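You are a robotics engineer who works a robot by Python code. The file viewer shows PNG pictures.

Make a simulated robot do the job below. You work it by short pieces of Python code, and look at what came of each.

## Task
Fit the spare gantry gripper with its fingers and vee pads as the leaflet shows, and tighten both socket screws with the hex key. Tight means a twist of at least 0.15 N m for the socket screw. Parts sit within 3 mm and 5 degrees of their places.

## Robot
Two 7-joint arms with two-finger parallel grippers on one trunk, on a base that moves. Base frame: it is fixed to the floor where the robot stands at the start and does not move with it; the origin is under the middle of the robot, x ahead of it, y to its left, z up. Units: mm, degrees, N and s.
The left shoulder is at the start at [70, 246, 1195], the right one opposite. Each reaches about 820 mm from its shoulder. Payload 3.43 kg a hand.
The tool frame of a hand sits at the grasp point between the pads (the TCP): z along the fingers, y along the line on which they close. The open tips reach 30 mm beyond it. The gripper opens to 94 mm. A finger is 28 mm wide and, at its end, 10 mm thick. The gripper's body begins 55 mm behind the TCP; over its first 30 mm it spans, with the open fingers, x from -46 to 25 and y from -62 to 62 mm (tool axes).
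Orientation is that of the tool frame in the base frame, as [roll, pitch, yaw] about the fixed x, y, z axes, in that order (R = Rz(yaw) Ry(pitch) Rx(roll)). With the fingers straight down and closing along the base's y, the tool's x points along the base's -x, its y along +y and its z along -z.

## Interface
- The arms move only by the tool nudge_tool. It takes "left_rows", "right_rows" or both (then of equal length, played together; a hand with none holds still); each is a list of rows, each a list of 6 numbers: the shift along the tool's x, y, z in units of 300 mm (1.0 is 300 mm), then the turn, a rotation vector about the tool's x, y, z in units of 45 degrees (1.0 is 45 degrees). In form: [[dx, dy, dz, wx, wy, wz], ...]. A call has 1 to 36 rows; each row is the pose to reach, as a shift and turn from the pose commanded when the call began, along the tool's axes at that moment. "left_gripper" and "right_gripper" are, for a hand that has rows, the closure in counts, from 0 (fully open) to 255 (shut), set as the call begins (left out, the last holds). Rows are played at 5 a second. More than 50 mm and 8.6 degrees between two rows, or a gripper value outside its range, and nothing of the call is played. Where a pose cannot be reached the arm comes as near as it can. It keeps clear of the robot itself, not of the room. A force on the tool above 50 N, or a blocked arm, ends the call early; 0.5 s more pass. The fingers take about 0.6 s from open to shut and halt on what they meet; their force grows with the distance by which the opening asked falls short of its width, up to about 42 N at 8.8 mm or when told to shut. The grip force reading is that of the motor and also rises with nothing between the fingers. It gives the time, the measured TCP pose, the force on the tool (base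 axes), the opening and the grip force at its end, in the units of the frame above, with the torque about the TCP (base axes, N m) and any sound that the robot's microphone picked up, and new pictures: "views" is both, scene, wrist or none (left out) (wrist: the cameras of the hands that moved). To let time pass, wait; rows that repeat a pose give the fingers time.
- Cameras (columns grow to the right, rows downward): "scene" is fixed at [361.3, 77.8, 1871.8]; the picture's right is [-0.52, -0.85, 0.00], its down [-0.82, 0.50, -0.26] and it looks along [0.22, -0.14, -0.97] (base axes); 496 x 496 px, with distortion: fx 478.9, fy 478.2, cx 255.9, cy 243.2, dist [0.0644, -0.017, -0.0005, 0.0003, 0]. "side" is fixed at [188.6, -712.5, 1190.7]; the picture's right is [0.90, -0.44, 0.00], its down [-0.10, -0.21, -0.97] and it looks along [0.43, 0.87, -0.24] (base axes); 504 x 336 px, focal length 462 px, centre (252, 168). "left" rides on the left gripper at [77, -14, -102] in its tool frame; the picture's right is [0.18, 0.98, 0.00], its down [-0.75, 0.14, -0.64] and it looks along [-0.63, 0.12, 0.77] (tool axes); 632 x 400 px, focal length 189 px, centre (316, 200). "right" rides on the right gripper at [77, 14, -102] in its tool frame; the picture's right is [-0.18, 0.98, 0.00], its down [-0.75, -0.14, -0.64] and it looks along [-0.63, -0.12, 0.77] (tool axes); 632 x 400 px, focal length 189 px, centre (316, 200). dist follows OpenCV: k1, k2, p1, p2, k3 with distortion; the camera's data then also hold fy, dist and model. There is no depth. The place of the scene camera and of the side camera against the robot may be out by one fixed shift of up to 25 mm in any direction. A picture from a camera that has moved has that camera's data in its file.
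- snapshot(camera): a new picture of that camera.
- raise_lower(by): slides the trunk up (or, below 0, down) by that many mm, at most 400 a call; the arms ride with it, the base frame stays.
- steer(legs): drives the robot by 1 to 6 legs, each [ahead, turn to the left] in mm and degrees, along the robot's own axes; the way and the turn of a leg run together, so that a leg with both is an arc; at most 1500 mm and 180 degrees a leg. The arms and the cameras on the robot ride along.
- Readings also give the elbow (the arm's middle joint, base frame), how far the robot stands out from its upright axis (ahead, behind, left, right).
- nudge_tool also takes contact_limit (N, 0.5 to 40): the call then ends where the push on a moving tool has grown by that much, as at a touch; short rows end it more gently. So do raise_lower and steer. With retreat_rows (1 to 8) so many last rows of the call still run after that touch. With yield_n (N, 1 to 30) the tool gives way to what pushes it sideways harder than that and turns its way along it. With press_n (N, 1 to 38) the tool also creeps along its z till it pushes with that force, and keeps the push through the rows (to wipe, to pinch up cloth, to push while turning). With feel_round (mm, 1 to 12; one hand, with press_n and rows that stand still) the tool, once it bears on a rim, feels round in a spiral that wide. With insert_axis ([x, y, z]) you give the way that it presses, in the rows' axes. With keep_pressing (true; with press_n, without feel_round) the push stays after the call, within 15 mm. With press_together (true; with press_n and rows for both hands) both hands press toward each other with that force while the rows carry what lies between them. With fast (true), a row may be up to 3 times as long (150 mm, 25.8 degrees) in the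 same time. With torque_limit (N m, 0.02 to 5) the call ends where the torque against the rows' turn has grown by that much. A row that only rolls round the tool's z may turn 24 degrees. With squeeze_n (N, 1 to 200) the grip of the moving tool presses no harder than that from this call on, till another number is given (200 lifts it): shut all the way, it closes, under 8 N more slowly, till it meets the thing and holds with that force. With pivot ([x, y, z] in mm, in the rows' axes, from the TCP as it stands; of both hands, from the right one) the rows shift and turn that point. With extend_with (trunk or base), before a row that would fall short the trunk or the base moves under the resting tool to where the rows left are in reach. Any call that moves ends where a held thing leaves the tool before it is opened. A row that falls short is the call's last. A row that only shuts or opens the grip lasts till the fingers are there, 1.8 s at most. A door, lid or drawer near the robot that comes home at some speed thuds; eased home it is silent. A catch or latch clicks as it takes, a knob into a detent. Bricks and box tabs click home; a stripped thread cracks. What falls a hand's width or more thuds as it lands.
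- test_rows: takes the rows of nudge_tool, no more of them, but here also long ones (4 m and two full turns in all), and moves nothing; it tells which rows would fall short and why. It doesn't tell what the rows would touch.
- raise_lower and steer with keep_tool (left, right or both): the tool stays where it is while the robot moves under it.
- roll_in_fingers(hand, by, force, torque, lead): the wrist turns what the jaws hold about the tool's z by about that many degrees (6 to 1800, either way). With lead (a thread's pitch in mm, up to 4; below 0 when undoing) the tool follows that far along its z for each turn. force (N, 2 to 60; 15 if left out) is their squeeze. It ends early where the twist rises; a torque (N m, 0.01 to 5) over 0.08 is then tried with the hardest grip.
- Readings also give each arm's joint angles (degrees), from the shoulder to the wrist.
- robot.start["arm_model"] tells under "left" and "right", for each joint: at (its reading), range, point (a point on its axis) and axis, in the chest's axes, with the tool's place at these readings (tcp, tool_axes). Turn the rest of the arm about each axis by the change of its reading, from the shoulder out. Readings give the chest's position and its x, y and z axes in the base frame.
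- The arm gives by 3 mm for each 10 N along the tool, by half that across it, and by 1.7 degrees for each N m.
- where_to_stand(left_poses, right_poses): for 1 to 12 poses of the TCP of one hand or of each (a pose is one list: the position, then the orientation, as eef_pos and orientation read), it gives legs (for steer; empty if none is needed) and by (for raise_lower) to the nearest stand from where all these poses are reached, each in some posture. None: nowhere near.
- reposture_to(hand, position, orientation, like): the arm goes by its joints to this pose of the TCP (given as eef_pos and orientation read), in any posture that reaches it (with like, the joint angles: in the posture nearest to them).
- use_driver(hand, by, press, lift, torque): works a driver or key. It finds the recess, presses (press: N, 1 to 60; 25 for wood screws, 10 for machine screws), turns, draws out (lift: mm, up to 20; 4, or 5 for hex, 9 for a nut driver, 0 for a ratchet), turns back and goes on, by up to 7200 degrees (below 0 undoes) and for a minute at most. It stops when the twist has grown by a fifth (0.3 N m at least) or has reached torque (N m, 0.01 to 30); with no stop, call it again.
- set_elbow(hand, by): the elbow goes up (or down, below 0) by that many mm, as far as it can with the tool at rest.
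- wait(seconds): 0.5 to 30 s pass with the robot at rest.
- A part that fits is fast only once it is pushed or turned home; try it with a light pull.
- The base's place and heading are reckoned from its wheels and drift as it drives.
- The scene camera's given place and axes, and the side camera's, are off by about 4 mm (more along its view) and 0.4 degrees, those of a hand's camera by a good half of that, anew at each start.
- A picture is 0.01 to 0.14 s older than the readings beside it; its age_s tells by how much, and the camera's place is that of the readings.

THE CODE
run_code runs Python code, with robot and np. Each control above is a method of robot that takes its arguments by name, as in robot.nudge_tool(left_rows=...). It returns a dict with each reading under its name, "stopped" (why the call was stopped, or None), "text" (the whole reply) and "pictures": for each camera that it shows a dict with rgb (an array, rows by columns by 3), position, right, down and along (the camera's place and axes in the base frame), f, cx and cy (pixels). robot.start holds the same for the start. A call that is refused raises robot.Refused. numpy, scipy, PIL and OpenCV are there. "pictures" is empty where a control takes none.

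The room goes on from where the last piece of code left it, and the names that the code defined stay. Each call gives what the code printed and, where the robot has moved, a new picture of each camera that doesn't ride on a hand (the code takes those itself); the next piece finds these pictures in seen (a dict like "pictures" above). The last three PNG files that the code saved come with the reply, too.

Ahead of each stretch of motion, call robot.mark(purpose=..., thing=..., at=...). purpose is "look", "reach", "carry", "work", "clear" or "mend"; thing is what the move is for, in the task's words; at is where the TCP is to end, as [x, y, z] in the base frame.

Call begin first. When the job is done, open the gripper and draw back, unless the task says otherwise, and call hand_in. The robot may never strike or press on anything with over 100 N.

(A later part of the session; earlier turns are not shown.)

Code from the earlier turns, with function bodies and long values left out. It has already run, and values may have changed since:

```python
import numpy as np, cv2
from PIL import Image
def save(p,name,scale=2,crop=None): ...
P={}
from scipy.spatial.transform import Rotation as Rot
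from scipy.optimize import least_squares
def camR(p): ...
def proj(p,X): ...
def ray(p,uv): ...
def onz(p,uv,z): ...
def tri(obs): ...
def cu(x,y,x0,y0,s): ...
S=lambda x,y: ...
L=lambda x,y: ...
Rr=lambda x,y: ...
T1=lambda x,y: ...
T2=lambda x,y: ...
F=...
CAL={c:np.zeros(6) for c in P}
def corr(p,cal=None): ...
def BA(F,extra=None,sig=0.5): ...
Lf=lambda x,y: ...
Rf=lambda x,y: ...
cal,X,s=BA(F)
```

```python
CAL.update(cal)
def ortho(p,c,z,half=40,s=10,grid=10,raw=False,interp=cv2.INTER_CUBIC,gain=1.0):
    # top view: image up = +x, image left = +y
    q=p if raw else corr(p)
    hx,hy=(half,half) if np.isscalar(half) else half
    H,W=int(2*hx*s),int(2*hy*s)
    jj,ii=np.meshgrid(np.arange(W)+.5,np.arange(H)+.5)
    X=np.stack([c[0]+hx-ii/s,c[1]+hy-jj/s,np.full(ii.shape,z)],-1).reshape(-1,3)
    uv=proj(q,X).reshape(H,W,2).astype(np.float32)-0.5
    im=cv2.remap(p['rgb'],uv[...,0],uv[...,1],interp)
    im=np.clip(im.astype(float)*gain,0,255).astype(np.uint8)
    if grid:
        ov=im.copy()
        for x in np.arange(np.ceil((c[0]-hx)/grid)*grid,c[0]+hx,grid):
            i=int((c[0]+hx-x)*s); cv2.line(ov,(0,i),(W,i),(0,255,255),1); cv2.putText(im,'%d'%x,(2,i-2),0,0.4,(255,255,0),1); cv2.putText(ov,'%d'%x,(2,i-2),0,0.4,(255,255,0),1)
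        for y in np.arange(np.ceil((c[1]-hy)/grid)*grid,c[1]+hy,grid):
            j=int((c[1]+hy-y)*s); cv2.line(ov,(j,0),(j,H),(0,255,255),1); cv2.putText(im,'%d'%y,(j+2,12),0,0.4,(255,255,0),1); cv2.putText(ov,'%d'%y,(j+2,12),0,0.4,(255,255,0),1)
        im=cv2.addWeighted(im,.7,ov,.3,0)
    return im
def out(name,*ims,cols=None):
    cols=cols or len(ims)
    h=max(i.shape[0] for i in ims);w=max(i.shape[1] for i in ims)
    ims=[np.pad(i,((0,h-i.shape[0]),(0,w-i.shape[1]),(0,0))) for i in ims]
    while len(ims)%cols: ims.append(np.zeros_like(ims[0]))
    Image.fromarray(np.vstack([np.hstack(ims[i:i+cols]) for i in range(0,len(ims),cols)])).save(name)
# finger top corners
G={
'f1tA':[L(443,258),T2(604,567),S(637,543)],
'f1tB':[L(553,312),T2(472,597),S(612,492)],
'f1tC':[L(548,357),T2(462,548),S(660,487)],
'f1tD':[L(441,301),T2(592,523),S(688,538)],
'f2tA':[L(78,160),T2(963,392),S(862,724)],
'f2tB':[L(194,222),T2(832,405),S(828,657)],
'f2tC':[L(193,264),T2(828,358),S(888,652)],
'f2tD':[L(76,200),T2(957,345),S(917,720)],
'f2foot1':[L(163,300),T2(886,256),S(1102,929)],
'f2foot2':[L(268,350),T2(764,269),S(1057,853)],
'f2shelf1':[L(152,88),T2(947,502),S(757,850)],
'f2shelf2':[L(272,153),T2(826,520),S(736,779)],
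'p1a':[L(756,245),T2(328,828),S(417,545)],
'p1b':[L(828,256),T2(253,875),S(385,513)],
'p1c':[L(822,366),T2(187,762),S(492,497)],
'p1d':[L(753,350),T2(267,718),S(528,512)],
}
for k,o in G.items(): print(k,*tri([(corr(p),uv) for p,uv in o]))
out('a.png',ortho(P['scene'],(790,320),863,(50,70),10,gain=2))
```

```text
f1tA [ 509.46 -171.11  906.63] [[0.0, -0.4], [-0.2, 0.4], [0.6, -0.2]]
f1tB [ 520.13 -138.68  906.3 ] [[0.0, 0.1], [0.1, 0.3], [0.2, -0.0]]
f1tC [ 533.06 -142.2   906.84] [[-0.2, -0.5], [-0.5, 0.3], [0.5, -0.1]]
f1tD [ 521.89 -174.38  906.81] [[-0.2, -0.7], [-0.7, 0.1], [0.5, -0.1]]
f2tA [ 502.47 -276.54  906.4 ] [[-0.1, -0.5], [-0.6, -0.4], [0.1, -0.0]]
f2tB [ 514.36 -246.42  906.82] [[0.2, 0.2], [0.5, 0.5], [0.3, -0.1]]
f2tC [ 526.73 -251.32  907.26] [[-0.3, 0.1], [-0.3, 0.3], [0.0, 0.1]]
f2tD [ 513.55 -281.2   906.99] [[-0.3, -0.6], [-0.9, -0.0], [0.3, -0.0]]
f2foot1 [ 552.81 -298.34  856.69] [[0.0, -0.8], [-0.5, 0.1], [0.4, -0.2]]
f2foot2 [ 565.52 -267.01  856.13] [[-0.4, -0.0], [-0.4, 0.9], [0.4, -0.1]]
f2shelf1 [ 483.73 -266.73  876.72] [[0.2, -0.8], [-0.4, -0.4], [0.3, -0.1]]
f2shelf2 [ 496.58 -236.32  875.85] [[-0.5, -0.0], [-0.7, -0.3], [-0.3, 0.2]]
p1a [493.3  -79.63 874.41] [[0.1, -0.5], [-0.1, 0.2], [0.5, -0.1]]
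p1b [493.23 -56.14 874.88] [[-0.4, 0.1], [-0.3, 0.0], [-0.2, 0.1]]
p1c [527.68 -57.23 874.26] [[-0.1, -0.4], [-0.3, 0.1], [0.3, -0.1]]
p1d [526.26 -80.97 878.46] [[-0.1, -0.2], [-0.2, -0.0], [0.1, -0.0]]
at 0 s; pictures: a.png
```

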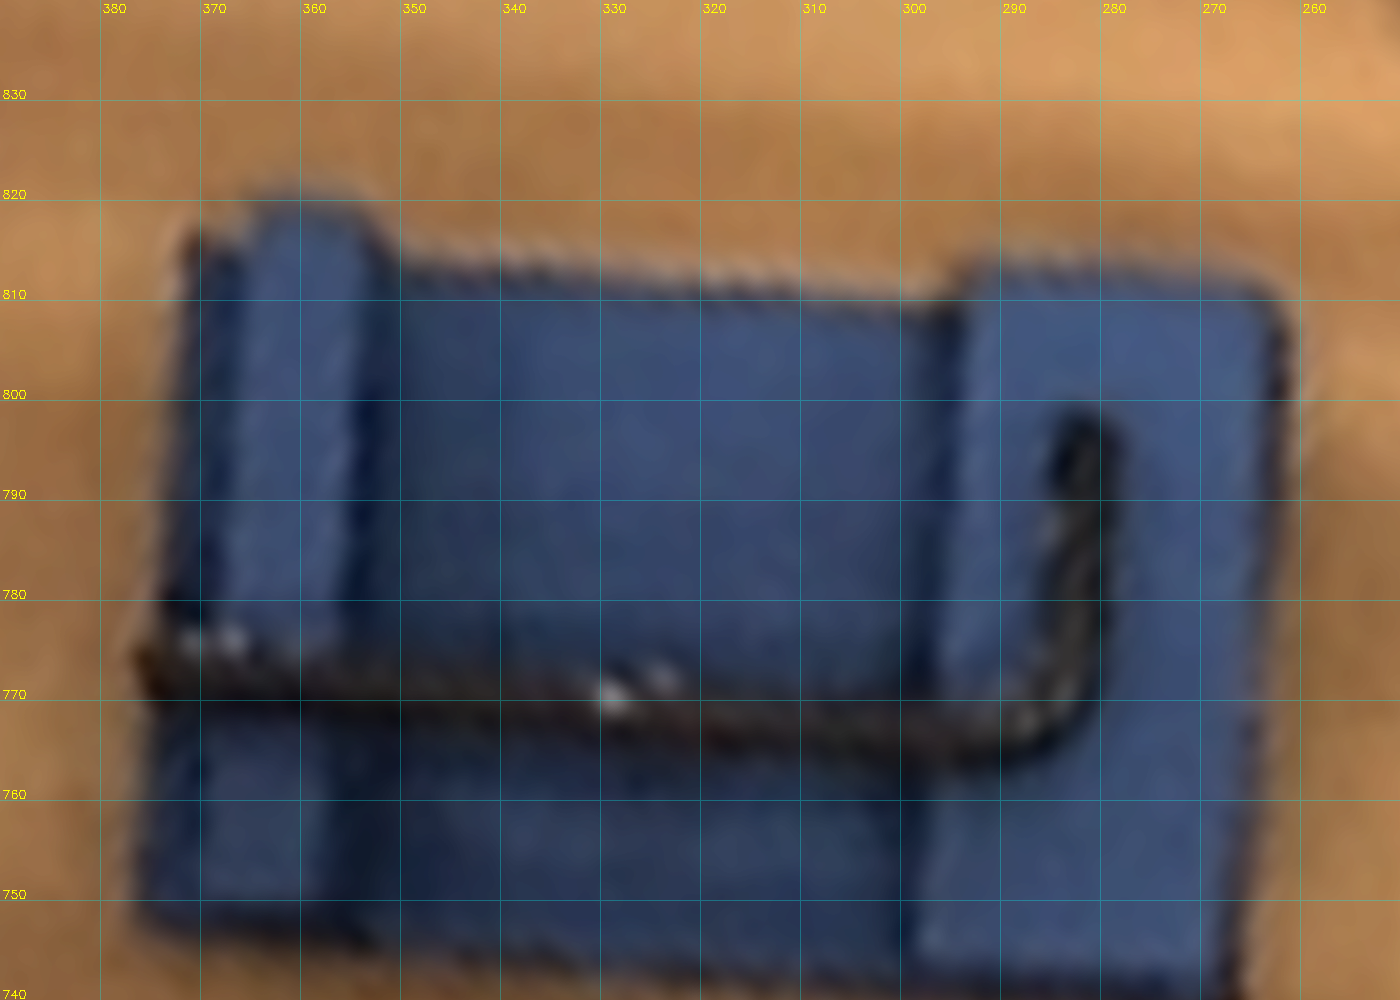

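```python
C={c:corr(P[c]) for c in P}
for c,uv in [('left',(835/2,0)),('left',(765/2,175/2)),('right',(968/2,0)),('right',(925/2,135/2))]:
    print('wall foot',onz(C[c],uv,0))
print('table corner',onz(C['scene'],(48,417),847),onz(C['left'],(953/2,245/2),847))
print('leg feet',onz(C['right'],(625/2,170/2),0),onz(C['right'],(655/2,170/2),0),onz(C['right'],(900/2,145/2),0))
print('base',tri([(C['scene'],np.array([311,371.])),(C['right'],np.array([722/2,30/2]))]))
for z in (100,200,300): print(z,onz(C['scene'],(311,371),z),onz(C['scene'],(260,406),z),onz(C['scene'],(370,386),z))
print('leaflet',tri([(C['scene'],np.array([899/4,72/4])),(C['side'],cu(1230,135,300,70,6))]),tri([(C['scene'],np.array([0,432/4])),(C['side'],cu(372,57,300,70,6))]),tri([(C['scene'],np.array([1041/4,605/4])),(C['side'],cu(735,1090,300,70,6))]))
print('pad2',tri([(C['scene'],cu(455,1230,0,210,8)),(C['side'],cu(110,127,180,150,6))]))
def pose_down(h,p): 
    return list(p)+[180,0,h]
def Rdown(h): return Rot.from_euler('xyz',[180,0,h],degrees=True).as_matrix()
print(Rdown(160))
lp=[pose_down(160.8,(521,-157,895)),pose_down(85.2,(644,110,965)),pose_down(85,(770,335,890)),pose_down(180,(590,385,885))]
rp=[pose_down(-23,(514,-264,895)),pose_down(-94.8,(635,0,965)),pose_down(180,(620,-170,900)),pose_down(180,(647,145,965)),pose_down(180,(647,145,1040)),pose_down(180,(510,-68,885))]
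print(robot.where_to_stand(left_poses=lp,right_poses=rp))
out('a.png',ortho(P['scene'],(590,385),875,30,12),ortho(P['left'],(590,385),875,30,12))
out('b.png',ortho(P['scene'],(510,-68),875,30,12),ortho(P['left'],(510,-68),875,30,12))
```

```text
wall foot [169.27 488.88   0.  ]
wall foot [549.77 470.92   0.  ]
wall foot [299.45 491.01   0.  ]
wall foot [559.65 472.16   0.  ]
table corner [492.98 457.17 847.  ] [490.45 451.64 847.  ]
leg feet [ 490.31 -364.25    0.  ] [ 506.27 -278.03    0.  ] [571.69 409.99   0.  ]
base (array([251.89, -99.04, 125.06]), [[0.1, 0.1], [0.0, 0.2]])
100 [ 250.96 -101.49  100.  ] [245.2  112.97 100.  ] [ 103.02 -250.01  100.  ]
200 [256.91 -91.79 200.  ] [251.48 110.45 200.  ] [ 117.4  -231.86  200.  ]
300 [262.86 -82.1  300.  ] [257.76 107.93 300.  ] [ 131.77 -213.71  300.  ]
leaflet (array([ 910.52, -204.87, 1112.13]), [[-0.5, 1.4], [1.1, -0.8]]) (array([ 949.6 ,  212.52, 1112.71]), [[-0.1, 0.9], [1.2, -0.6]]) (array([ 763.29, -194.76,  847.84]), [[-0.0, 0.2], [0.1, -0.1]])
pad2 (array([569.85, 390.84, 876.54]), [[-0.1, -0.2], [-0.3, 0.0]])
[[-0.94  0.34  0.  ]
 [ 0.34  0.94  0.  ]
 [ 0.    0.   -1.  ]]
{'stopped': None, 'text': 'legs: [[0.0, 18.4], [237.2, 0.0], [0.0, -33.4]]\nby: 0.0', 'legs': [[0.0, 18.4], [237.2, 0.0], [0.0, -33.4]], 'by': 0.0, 'pictures': {}}
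at 0 s; pictures: scene, side, a.png, b.png
```

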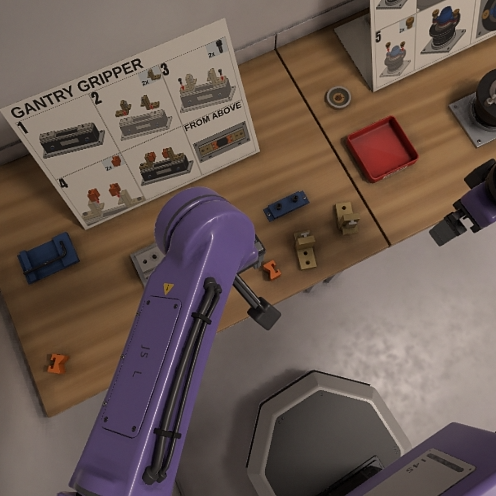

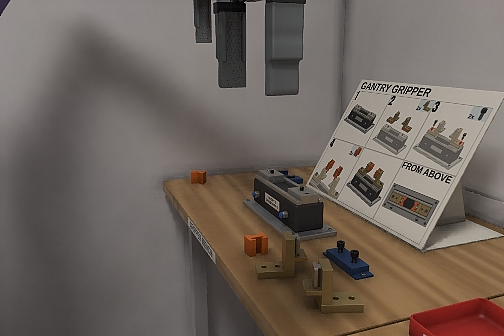

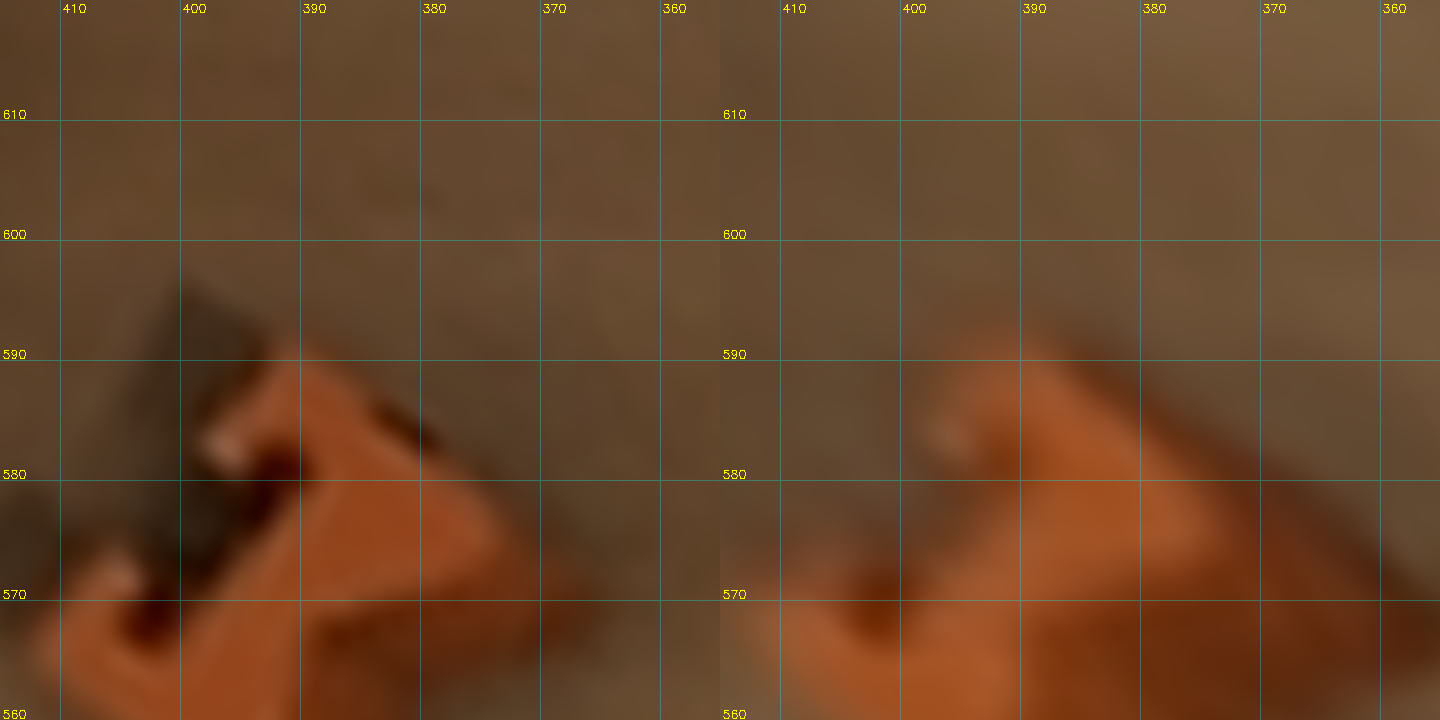

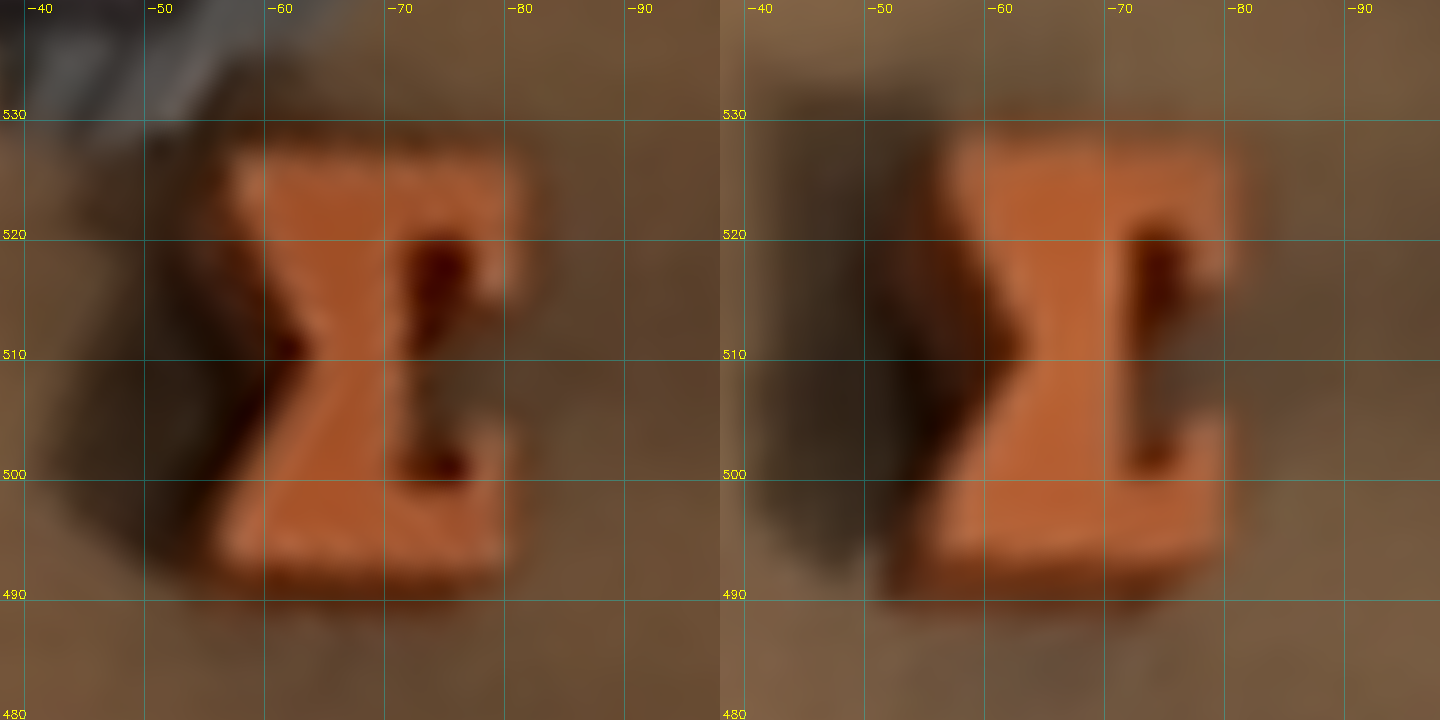

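```python
AM=robot.start['arm_model']
def FK(h,q,chest=(0,0,1195.2),hd=0):
    m=AM[h]; R=np.eye(3); t=np.zeros(3); pts=[]
    for i in range(7):
        p=np.array(m['point'][i]); a=np.array(m['axis'][i]); a=a/np.linalg.norm(a)
        pts.append(R@p+t)
        Ri=Rot.from_rotvec(a*np.radians(q[i]-m['at'][i])).as_matrix()
        t=t+R@(p-Ri@p); R=R@Ri
    tcp=R@np.array(m['tcp'])+t; Rt=R@np.array(m['tool_axes']).T
    Rc=Rot.from_euler('z',hd,degrees=True).as_matrix()
    return Rc@tcp+chest, Rc@Rt, np.array(pts)@Rc.T+chest
def IK(h,p,R,q0,chest,hd=0,w=0.002):
    lo,hi=np.array(AM[h]['range']).T
    def res(q):
        t,Rt,_=FK(h,q,chest,hd)
        return np.concatenate([t-p,200*Rot.from_matrix(Rt@R.T).as_rotvec(),w*(q-q0)])
    s=least_squares(res,np.clip(q0,lo+1e-3,hi-1e-3),bounds=(lo,hi))
    return s.x,np.linalg.norm(s.fun[:6])
def track(h,q,path,chest,hd=0):
    for p,R in path:
        t,Rt,_=FK(h,q,chest,hd); rv=Rot.from_matrix(R@Rt.T).as_rotvec()
        n=int(max(np.linalg.norm(p-t)/40,np.degrees(np.linalg.norm(rv))/10))+1
        for k in range(1,n+1):
            q,e=IK(h,t+(np.array(p)-t)*k/n,Rot.from_rotvec(rv*k/n).as_matrix()@Rt,q,chest,hd,0.02)
        print(h,np.array(p).round(0),'err %.1f'%e,'q',q.round(0),'elbow',FK(h,q,chest,hd)[2][3].round(0))
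    return q
for h in ('left','right'):
    print(h,FK(h,np.zeros(7),(0,0,0)))
for ch in [(180,0,1195),(200,-40,1195),(200,0,1100)]:
    print(ch)
    track('left',np.array(AM['left']['at']),[(np.array(p,float),Rdown(hh)) for hh,p in [(160.8,(521,-157,895)),(85.2,(644,110,965)),(180,(700,250,1000)),(265,(770,335,890)),(230,(570,391,885)),(265,(642,80,1000))]],np.array(ch))
    track('right',np.array(AM['right']['at']),[(np.array(p,float),Rdown(hh)) for hh,p in [(260,(540,-300,1050)),(337,(514,-264,895)),(265,(635,0,965)),(180,(620,-170,900)),(180,(647,145,965)),(180,(647,145,1040)),(88,(510,-68,885))]],np.array(ch))
```

```text
left (array([  70.04,  246.5 , -813.82]), array([[-1., -0.,  0.],
       [-0.,  1., -0.],
       [-0., -0., -1.]]), array([[  69.9 ,  177.2 ,    0.1 ],
       [  69.85,  246.4 ,    0.17],
       [  69.91,  246.44,  -86.78],
       [  40.27,  246.41, -289.45],
       [  69.9 ,  246.41, -396.47],
       [  69.99,  246.38, -623.82],
       [  70.09,  246.43, -678.82]]))
right (array([  70.38, -246.16, -813.93]), array([[-1.,  0.,  0.],
       [ 0.,  1., -0.],
       [-0., -0., -1.]]), array([[  69.9 , -176.9 ,    0.1 ],
       [  69.9 , -246.1 ,    0.11],
       [  69.99, -246.07,  -86.77],
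       [  40.39, -246.14, -289.44],
       [  70.1 , -246.14, -396.54],
       [  70.19, -246.18, -623.93],
       [  70.28, -246.12, -678.93]]))
(180, 0, 1195)
left [ 521. -157.  895.] err 0.0 q [114. -23.  54.  86. -41. -59.  86.] elbow [ 492.  111. 1285.]
left [644. 110. 965.] err 0.0 q [114.  32.  57. 107. -53. -78.  -7.] elbow [ 492.  380. 1285.]
left [ 700.  250. 1000.] err 0.0 q [130.  40.  36.  99. -40. -74.  59.] elbow [ 444.  417. 1329.]
left [770. 335. 890.] err 0.0 q [114.  28.  22.  72. -26. -59. 113.] elbow [ 499.  374. 1274.]
left [570. 391. 885.] err 0.0 q [148.  50.  -7. 119. -61. -43.  91.] elbow [ 373.  470. 1335.]
left [ 642.   80. 1000.] err 0.0 q [140.   6.  32. 106. -19. -54. 147.] elbow [ 454.  260. 1402.]
right [ 540. -300. 1050.] err 0.0 q [ 149.   83.   38.  135.  -45. -111.    5.] elbow [ 297. -531. 1228.]
right [ 514. -264.  895.] err 0.0 q [121.  74.  34. 137. -81. -79. -73.] elbow [ 346. -519. 1225.]
right [635.   0. 965.] err 0.0 q [117.  10.  55.  97. -44. -71.   6.] elbow [ 516. -274. 1309.]
right [ 620. -170.  900.] err 0.0 q [130.  18.  24. 114. -48. -41.  66.] elbow [ 481. -326. 1353.]
right [647. 145. 965.] err 0.0 q [117. -22.  48.  65. -19. -72.  83.] elbow [ 492. -118. 1294.]
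right [ 647.  145. 1040.] err 0.0 q [124. -19.  53.  65. -13. -81.  85.] elbow [ 480. -129. 1329.]
right [510. -68. 885.] err 0.0 q [144. -20.  28. 126.  -4. -15. 137.] elbow [ 429. -133. 1394.]
(200, -40, 1195)
left [ 521. -157.  895.] err 0.0 q [125. -23.  50.  98. -36. -47.  81.] elbow [ 491.   72. 1328.]
left [644. 110. 965.] err 0.0 q [125.  35.  45. 115. -52. -69. -13.] elbow [ 486.  357. 1319.]
left [ 700.  250. 1000.] err 0.0 q [141.  38.  21. 104. -35. -66.  48.] elbow [ 439.  376. 1360.]
left [770. 335. 890.] err 0.0 q [119.  26.   9.  76. -15. -53. 101.] elbow [ 513.  331. 1296.]
left [570. 391. 885.] err 0.0 q [150.  41. -19. 118. -48. -32.  71.] elbow [ 400.  405. 1364.]
left [ 642.   80. 1000.] err 0.0 q [150.   0.  21. 114.  -5. -46. 129.] elbow [ 440.  197. 1431.]
right [ 540. -300. 1050.] err 0.0 q [ 146.   78.   42.  140.  -44. -105.   10.] elbow [ 333. -565. 1251.]
right [ 514. -264.  895.] err 0.0 q [115.  67.  40. 141. -84. -78. -62.] elbow [ 399. -545. 1229.]
right [635.   0. 965.] err 0.0 q [114.   6.  60.  95. -46. -74.  13.] elbow [ 542. -289. 1298.]
right [ 620. -170.  900.] err 0.0 q [128.  16.  29. 116. -52. -43.  76.] elbow [ 508. -351. 1350.]
right [647. 145. 965.] err 0.0 q [107. -23.  60.  58. -32. -83.  95.] elbow [ 520. -149. 1255.]
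right [ 647.  145. 1040.] err 0.0 q [114. -21.  66.  59. -25. -91.  97.] elbow [ 512. -157. 1291.]
right [510. -68. 885.] err 0.0 q [141. -19.  36. 124. -30. -19. 169.] elbow [ 458. -177. 1388.]
(200, 0, 1100)
left [ 521. -157.  895.] err 0.0 q [134. -21.  59.  92. -21. -61.  80.] elbow [ 467.  117. 1271.]
left [644. 110. 965.] err 0.0 q [127.  35.  59. 111. -39. -87.  -5.] elbow [ 480.  390. 1240.]
left [ 700.  250. 1000.] err 0.0 q [146.  39.  32. 102. -27. -84.  59.] elbow [ 422.  415. 1282.]
left [770. 335. 890.] err 0.0 q [132.  27.  13.  83. -17. -64. 113.] elbow [ 484.  370. 1253.]
left [570. 391. 885.] err 0.0 q [170.  39. -18. 127. -41. -49.  79.] elbow [ 336.  435. 1311.]
left [ 642.   80. 1000.] err 0.0 q [159.   0.  28. 108.   5. -64. 136.] elbow [ 398.  234. 1361.]
right [ 540. -300. 1050.] err 0.0 q [ 161.   82.   45.  132.  -20. -129.   16.] elbow [ 310. -529. 1153.]
right [ 514. -264.  895.] err 5.5 q [145.  82.  31. 144. -58. -99. -68.] elbow [ 322. -531. 1131.]
right [635.   0. 965.] err 0.0 q [134.  10.  53. 101. -26. -74.   1.] elbow [ 489. -271. 1290.]
right [ 620. -170.  900.] err 0.0 q [151.  13.  19. 122. -22. -45.  51.] elbow [ 432. -301. 1336.]
right [647. 145. 965.] err 0.0 q [135. -23.  46.  70.   1. -77.  78.] elbow [ 465. -113. 1270.]
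right [ 647.  145. 1040.] err 0.0 q [140. -21.  50.  65.   7. -89.  82.] elbow [ 453. -122. 1290.]
right [510. -68. 885.] err 0.0 q [167. -16.  34. 134.  22. -31. 125.] elbow [ 353. -148. 1361.]
at 0 s; pictures: none, as the robot has not moved
```

```python
LOG=[]; ST=dict(robot.start)
def upd(r,show=True):
    for k,v in r.items():
        if k not in('pictures','text'): ST[k]=v
    LOG.append(r.get('text'))
    if show: print(r['text'])
    return r
def pose(h):
    return np.array(ST[h+'_eef_pos'],float),Rot.from_euler('xyz',ST[h+'_orientation'],degrees=True).as_matrix()
def snap(c):
    p=robot.snapshot(camera=c)['pictures'][c]; p['name']=c
    if c in('left','right'): p['tcp']=pose(c)
    return p
robot.mark(purpose='reach',thing='fingers of the gantry gripper',at=[657,44,1228])
r=upd(robot.steer(legs=[[170,0]]))
Q={c:snap(c) for c in ('scene','side','left','right')}
for c in Q: print(c,{k:v for k,v in Q[c].items() if k!='rgb'})
save(Q['left'],'a.png',2);save(Q['right'],'b.png',2)
```

```text
time: 1.9
left_eef_pos: [659.0, 42.8, 1226.8]
left_orientation: [179.9, -0.1, 179.8]
left_wrist_force: [0.7, -0.7, 0.3]
left_torque: [0.0, 0.03, 0.01]
left_opening: 94.0
left_grip_force: 0.0
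left_joint angles: [146.7, 10.7, 50.6, 81.0, -0.2, -101.7, 78.0]
left_elbow: [412.4, 276.1, 1425.6]
right_eef_pos: [552.3, -324.2, 1175.1]
right_orientation: [179.9, -0.1, 179.9]
right_wrist_force: [1.1, -0.2, 0.2]
right_torque: [-0.02, 0.06, 0.0]
right_opening: 94.2
right_grip_force: 0.1
right_joint angles: [169.6, 71.1, 34.1, 120.5, -19.3, -123.1, 82.8]
right_elbow: [281.0, -516.7, 1298.7]
trunk travel left (down, up): [-775.0, 65.0]
robot x, y, heading: [167.5, -3.5, -0.0]
stands out: [544.0, 272.0, 354.0, 592.0]
chest position: [172.5, -0.4, 1194.7]
chest axes: [[1.0, -0.0027, -0.0023], [0.0027, 1.0, 0.0002], [0.0023, -0.0002, 1.0]]
scene {'position': array([ 361.3,   77.8, 1871.8]), 'right': array([-0.52, -0.85,  0.  ]), 'down': array([-0.82,  0.5 , -0.26]), 'along': array([ 0.22, -0.14, -0.97]), 'f': 478.9, 'cx': 255.9, 'cy': 243.2, 'fy': 478.2, 'dist': array([ 0.06, -0.02, -0.  ,  0.  ,  0.  ]), 'model': 'radial', 'age_s': 0.015, 'name': 'scene'}
side {'position': array([ 188.6, -712.5, 1190.7]), 'right': array([ 0.9 , -0.44,  0.  ]), 'down': array([-0.1 , -0.21, -0.97]), 'along': array([ 0.43,  0.87, -0.24]), 'f': 461.6, 'cx': 252.0, 'cy': 168.0, 'age_s': 0.02, 'name': 'side'}
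left {'position': array([ 582.1,   29.7, 1329.4]), 'right': array([-0.18,  0.98, -0.  ]), 'down': array([0.75, 0.14, 0.64]), 'along': array([ 0.63,  0.12, -0.77]), 'f': 188.6, 'cx': 316.0, 'cy': 200.0, 'age_s': 0.026, 'name': 'left', 'tcp': (array([ 659. ,   42.8, 1226.8]), array([[-1.,  0., -0.],
       [ 0.,  1.,  0.],
       [ 0.,  0., -1.]]))}
right {'position': array([ 474.9, -311.8, 1275.8]), 'right': array([ 0.19,  0.98, -0.  ]), 'down': array([ 0.75, -0.14,  0.64]), 'along': array([ 0.63, -0.12, -0.77]), 'f': 188.6, 'cx': 316.0, 'cy': 200.0, 'age_s': 0.045, 'name': 'right', 'tcp': (array([ 552.3, -324.2, 1175.1]), array([[-1.,  0., -0.],
       [ 0.,  1.,  0.],
       [ 0.,  0., -1.]]))}
at 2 s; pictures: scene, side, a.png, b.png
```

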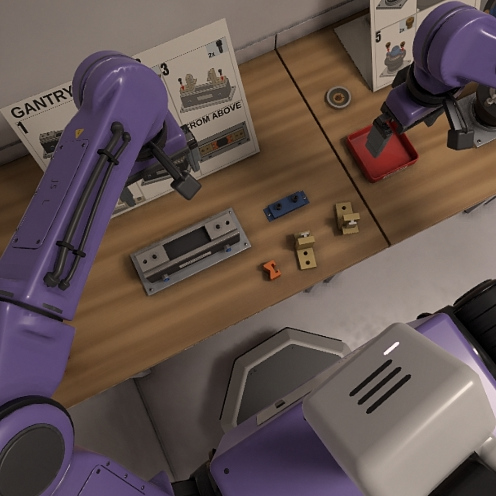

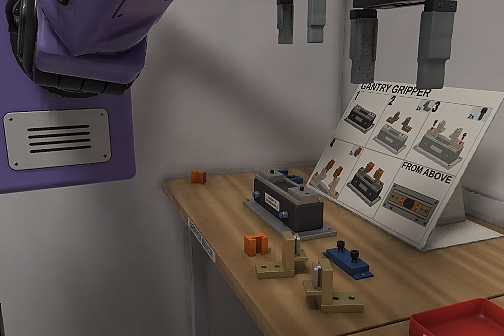

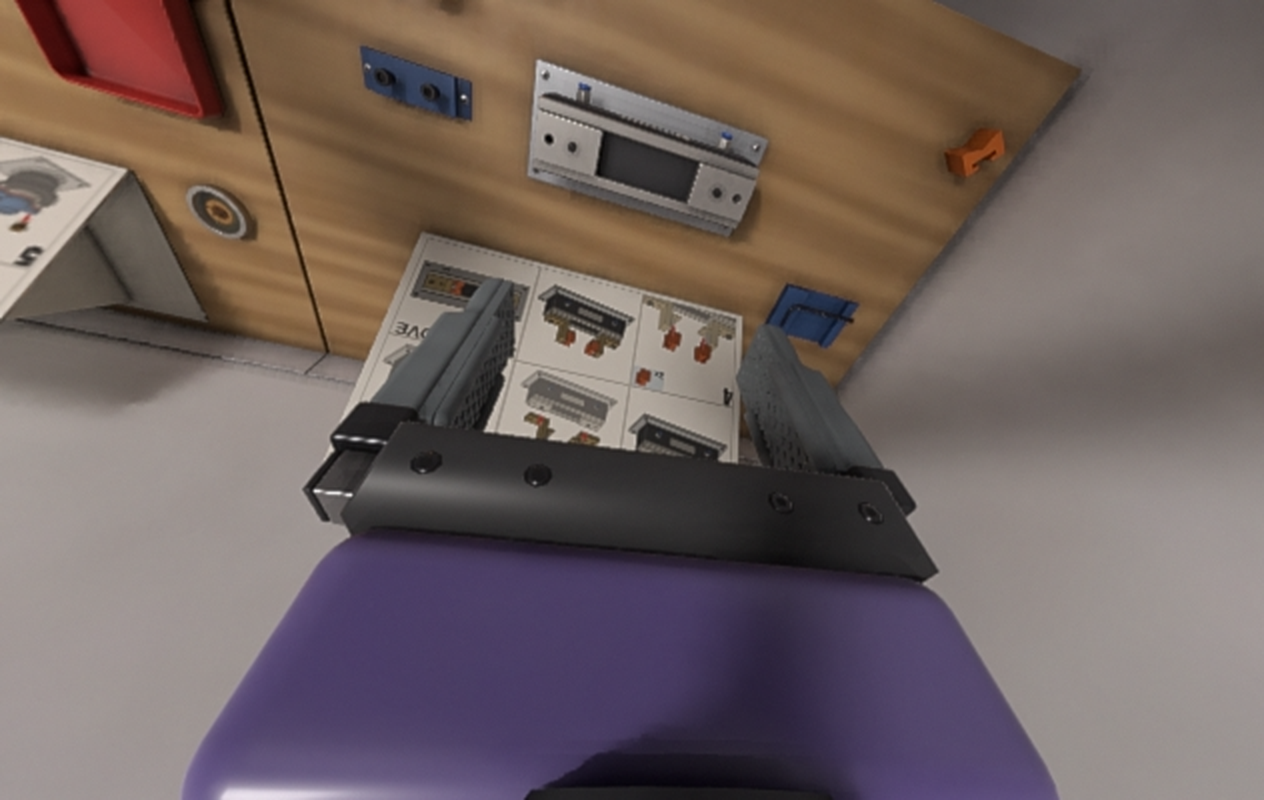

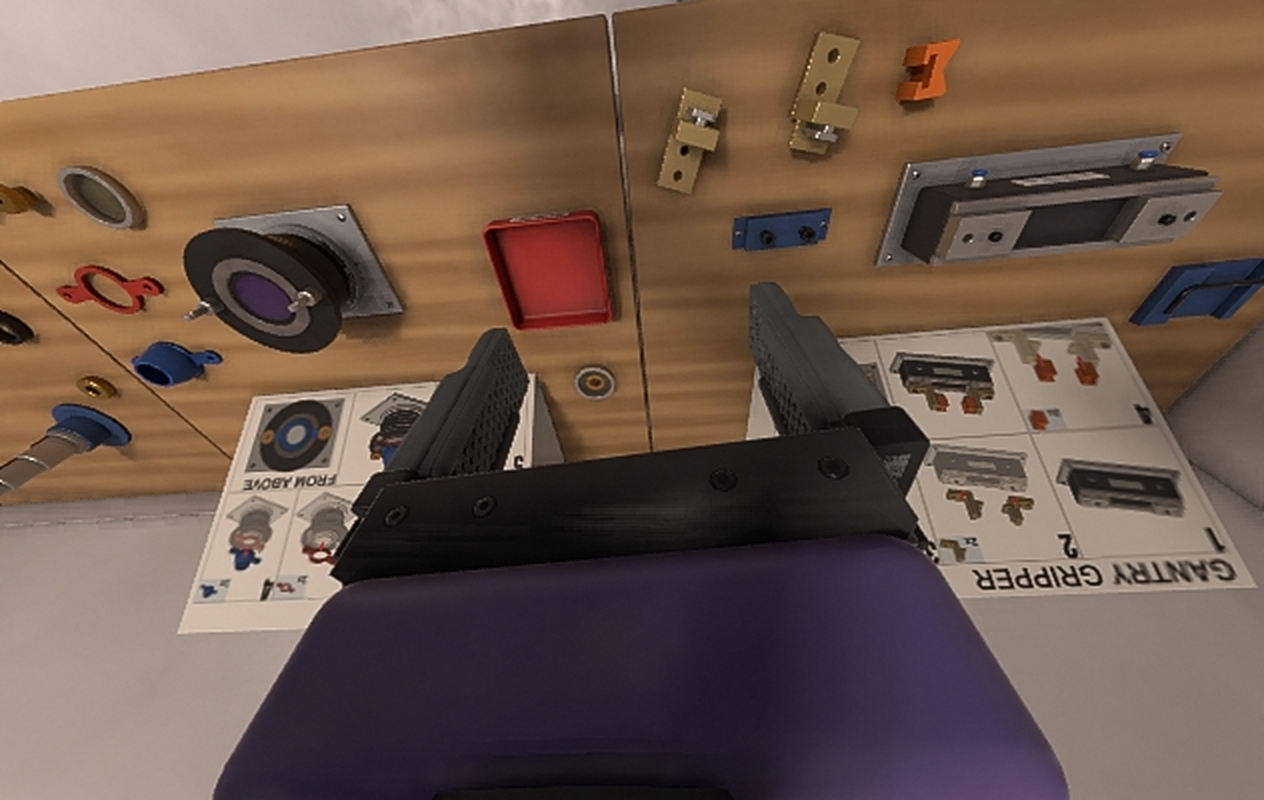

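```python
def mk(im,c,half,s,pts,col=(255,0,0),r=None):
    hx,hy=(half,half) if np.isscalar(half) else half
    im=np.ascontiguousarray(im)
    for X_ in pts:
        j=(c[1]+hy-X_[1])*s;i=(c[0]+hx-X_[0])*s
        if r: cv2.circle(im,(int(j*16),int(i*16)),int(r*s*16),col,1,cv2.LINE_AA,4)
        cv2.drawMarker(im,(int(j),int(i)),col,cv2.MARKER_CROSS,8,1)
    return im
ims=[]
for k in ['holeR','holeL','f1_outer','f2_outer']:
    for p in [Q['scene'],P['left'],Q['left'],P['right'],Q['right']]:
        ims.append(mk(ortho(p,X[k],X[k][2],12,12,grid=5),X[k],12,12,[X[k]],r=4.2))
out('a.png',*ims,cols=5)
save(Q['left'],'b.png',8,(170,10,400,130))
save(Q['right'],'c.png',8,(315,5,495,135))
```

```text
at 2 s; pictures: a.png, b.png, c.png
```

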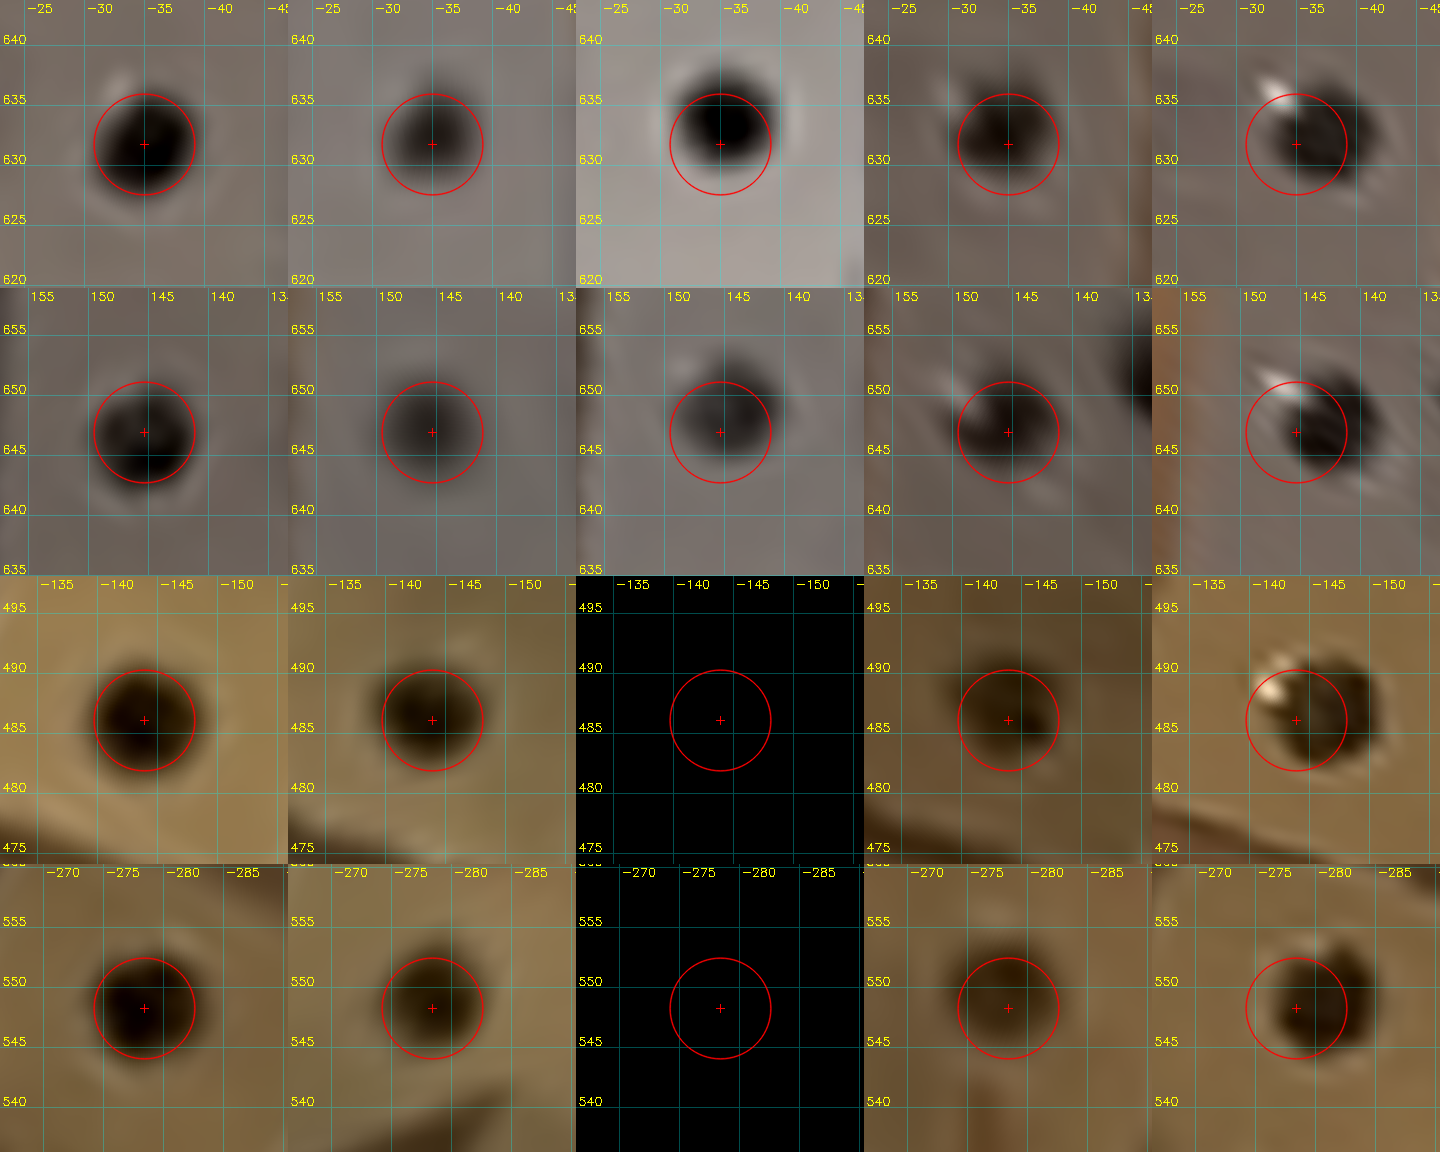

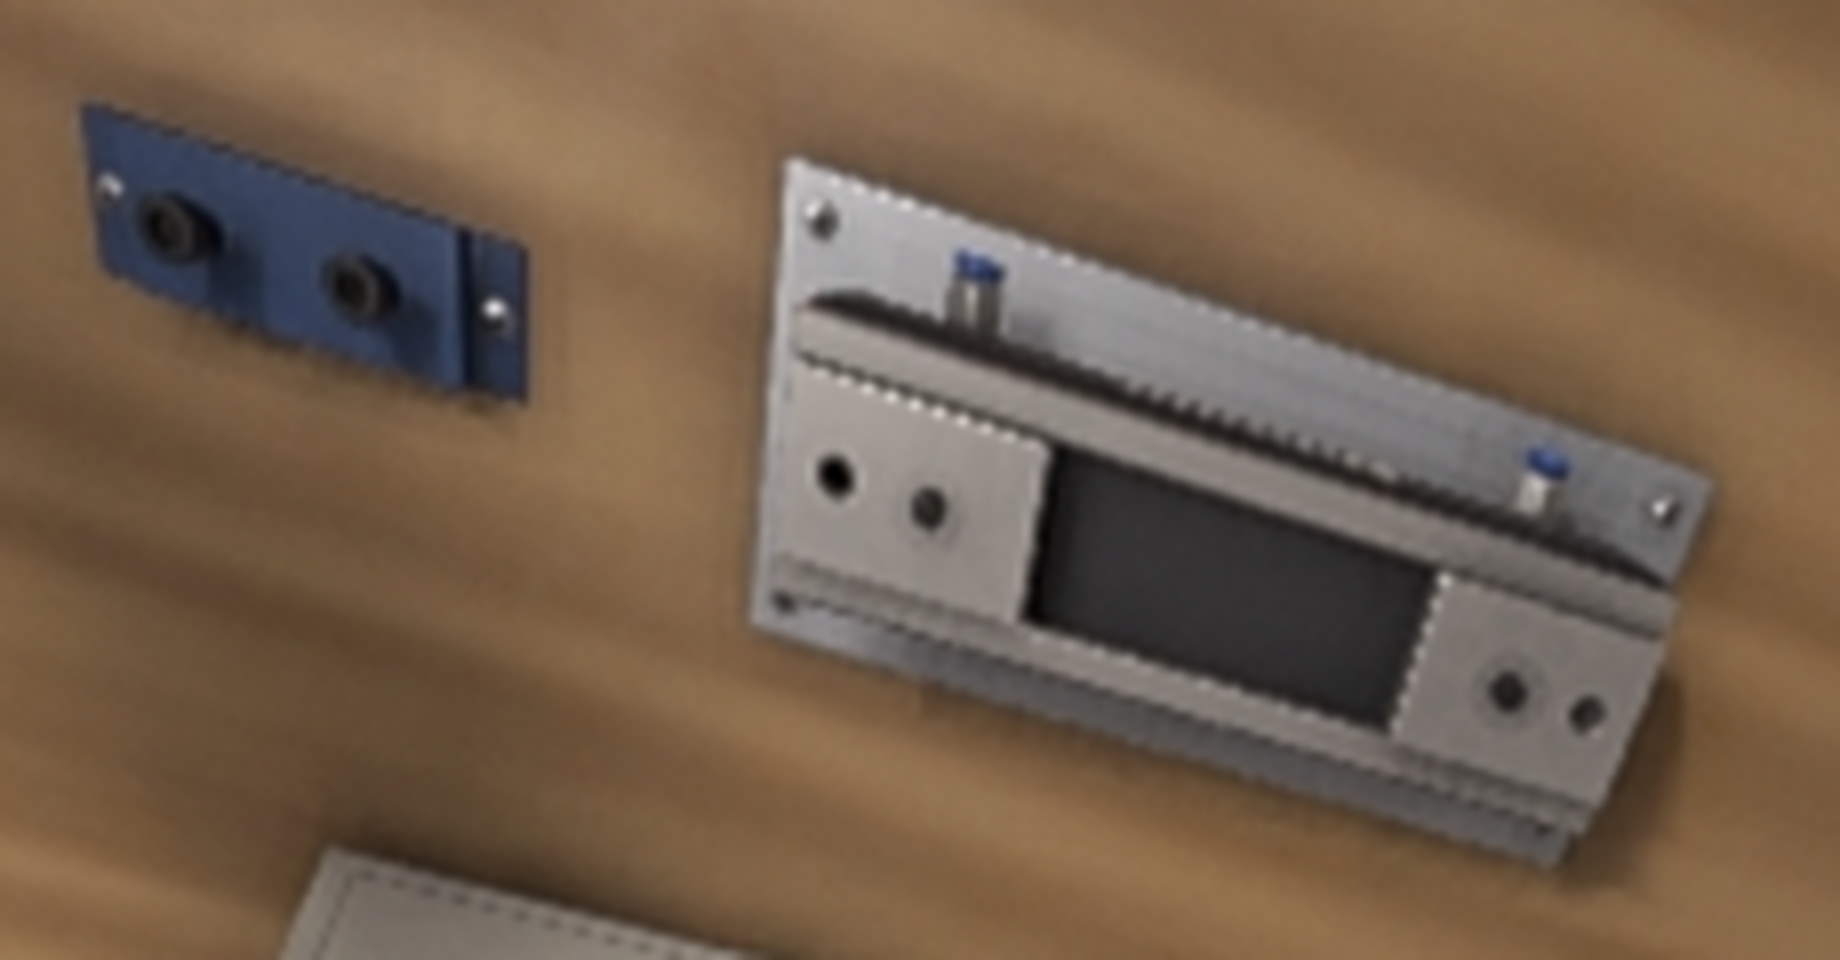

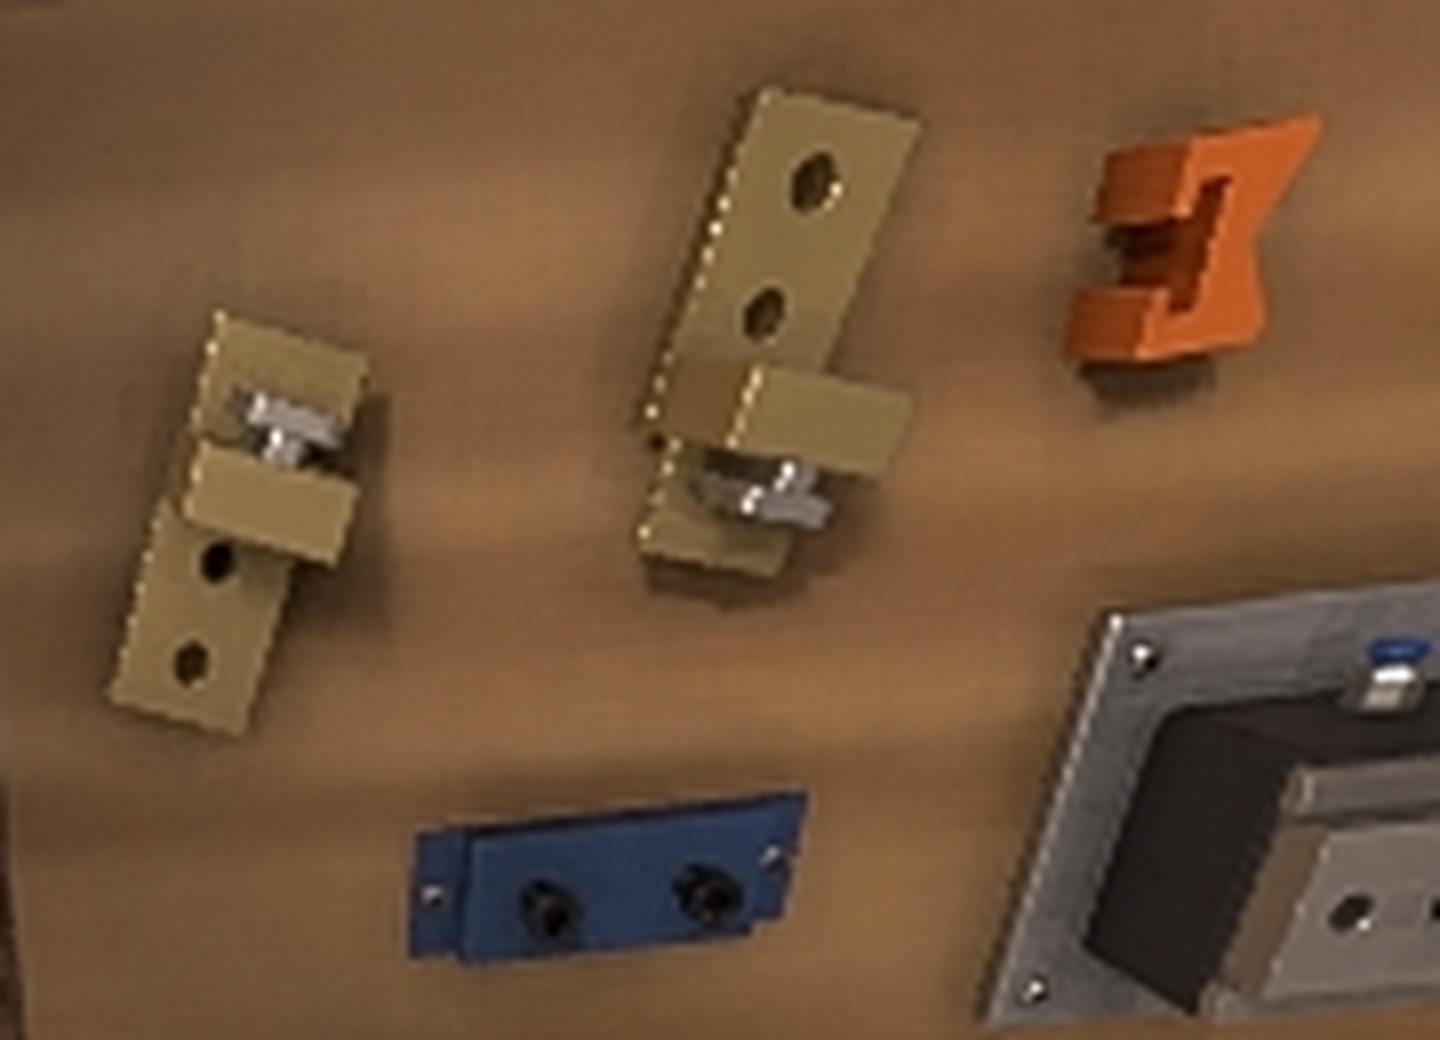

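```python
from scipy.spatial.transform import Slerp
from scipy.ndimage import uniform_filter1d
def cnt(mm): return int(round(np.clip(255*(1-mm/94.),0,255)))
def dense(start,wps,vmax,wmax,rnd):
    ps=[np.array(start[0],float)]+[np.array(w[0],float) for w in wps]
    Rs=[start[1]]+[w[1] for w in wps]
    s=[0]
    for i in range(1,len(ps)):
        a=np.degrees(np.linalg.norm(Rot.from_matrix(Rs[i]@Rs[i-1].T).as_rotvec()))
        s.append(s[-1]+max(np.linalg.norm(ps[i]-ps[i-1])/vmax,a/wmax,1e-3))
    s=np.array(s); M=600; t=np.linspace(0,s[-1],M)
    pp=np.stack([np.interp(t,s,np.array(ps)[:,k]) for k in range(3)],1)
    q=Slerp(s,Rot.from_matrix(np.array(Rs)))(np.clip(t,0,s[-1])).as_quat()
    for i in range(1,M):
        if q[i]@q[i-1]<0:q[i]*=-1
    A=np.hstack([pp,q])
    if len(wps)>1 and rnd>0:
        w=int(min(rnd/s[-1]*M,M/3))|1
        E=np.vstack([2*A[0]-A[w:0:-1],A,2*A[-1]-A[-2:-w-2:-1]])
        A2=uniform_filter1d(E,w,axis=0)[w:-w]; A2[0]=A[0];A2[-1]=A[-1];A=A2
    return A,s[-1]
def ease(n):
    k=min(2.0,n/2); v=np.minimum(1,np.minimum((np.arange(n)+.5)/k,(n-np.arange(n)-.5)/k))
    return np.cumsum(v)/v.sum()
def mkrows(start,A,n):
    p0,R0=start; rows=[]
    for u in ease(n):
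        a=np.array([np.interp(u*(len(A)-1),np.arange(len(A)),A[:,k]) for k in range(7)])
        R=Rot.from_quat(a[3:]/np.linalg.norm(a[3:])).as_matrix()
        rows.append(list(R0.T@(a[:3]-p0)/300)+list(np.degrees(Rot.from_matrix(R0.T@R).as_rotvec())/45))
    return [[float(x) for x in r] for r in rows]
def plan(left=None,right=None,v=42,w=7.8,rnd=1.5,hold=0,nmin=1):
    D={}
    for h,wp in(('left',left),('right',right)):
        if wp is not None: D[h]=dense(pose(h),wp,v,w,rnd)
    n=max(nmin,int(np.ceil(max(d[1] for d in D.values())+(2 if max(d[1] for d in D.values())>1 else 1))))
    kw={}
    for h in D:
        rows=mkrows(pose(h),D[h][0],n); kw[h+'_rows']=rows+[rows[-1]]*hold
    return kw
def brief(r,hs=('left','right')):
    print('t',r['time'],'stopped',r['stopped'])
    for h in hs:
        print(' ',h,r[h+'_eef_pos'],r[h+'_orientation'],'F',r[h+'_wrist_force'],'T',r[h+'_torque'],'open',r[h+'_opening'],'grip',r[h+'_grip_force'],'\n     q',r[h+'_joint angles'],'elbow',r[h+'_elbow'])
    std=('time','left_','right_','trunk travel','robot x','stands out','chest')
    for l in r['text'].split('\n'):
        if not l.startswith(std): print('  >>',l)
def go(left=None,right=None,v=42,w=7.8,rnd=1.5,hold=0,nmin=1,test=False,**kw):
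    k=plan(left,right,v,w,rnd,hold,nmin)
    if test: print(len(list(k.values())[0]),robot.test_rows(**k)['text']); return
    r=upd(robot.nudge_tool(**k,**kw),False); brief(r,[h for h in('left','right') if h+'_rows' in k]); return r
def hv(h): return np.array([np.cos(np.radians(h)),np.sin(np.radians(h)),0.])
h1=160.9
g1=np.array([506.8,-152.0,0])-17*hv(h1)
print(g1)
wp=[(g1+[10,15,1010],Rdown(h1)),(g1+[0,0,950],Rdown(h1))]
go(left=wp,test=True)
```

```text
[ 522.86 -157.56    0.  ]
11 every row is in reach
at 2 s; pictures: scene, side
```

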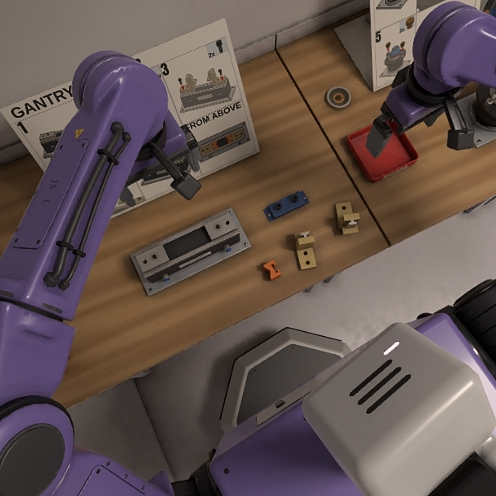

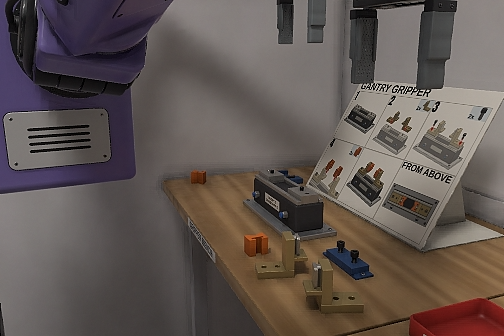

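```python
robot.mark(purpose='reach',thing='first finger',at=[523,-158,893])
r=go(left=wp,left_gripper=cnt(58))
A1=snap('left'); save(A1,'a.png',2); save(A1,'b.png',6,(220,40,420,220))
```

```text
t 4.8 stopped None
  left [520.4, -157.4, 950.1] [-179.8, 0.1, 160.9] F [-0.6, 0.2, 0.0] T [0.01, -0.01, -0.01] open 58.1 grip 0.0 
     q [120.1, -18.8, 58.9, 87.4, -35.0, -65.0, 84.7] elbow [478.1, 126.5, 1316.5]
  >> left joints allow a turn about the tool's z of: [290.0, 0.0]
at 5 s; pictures: scene, side, a.png, b.png
```

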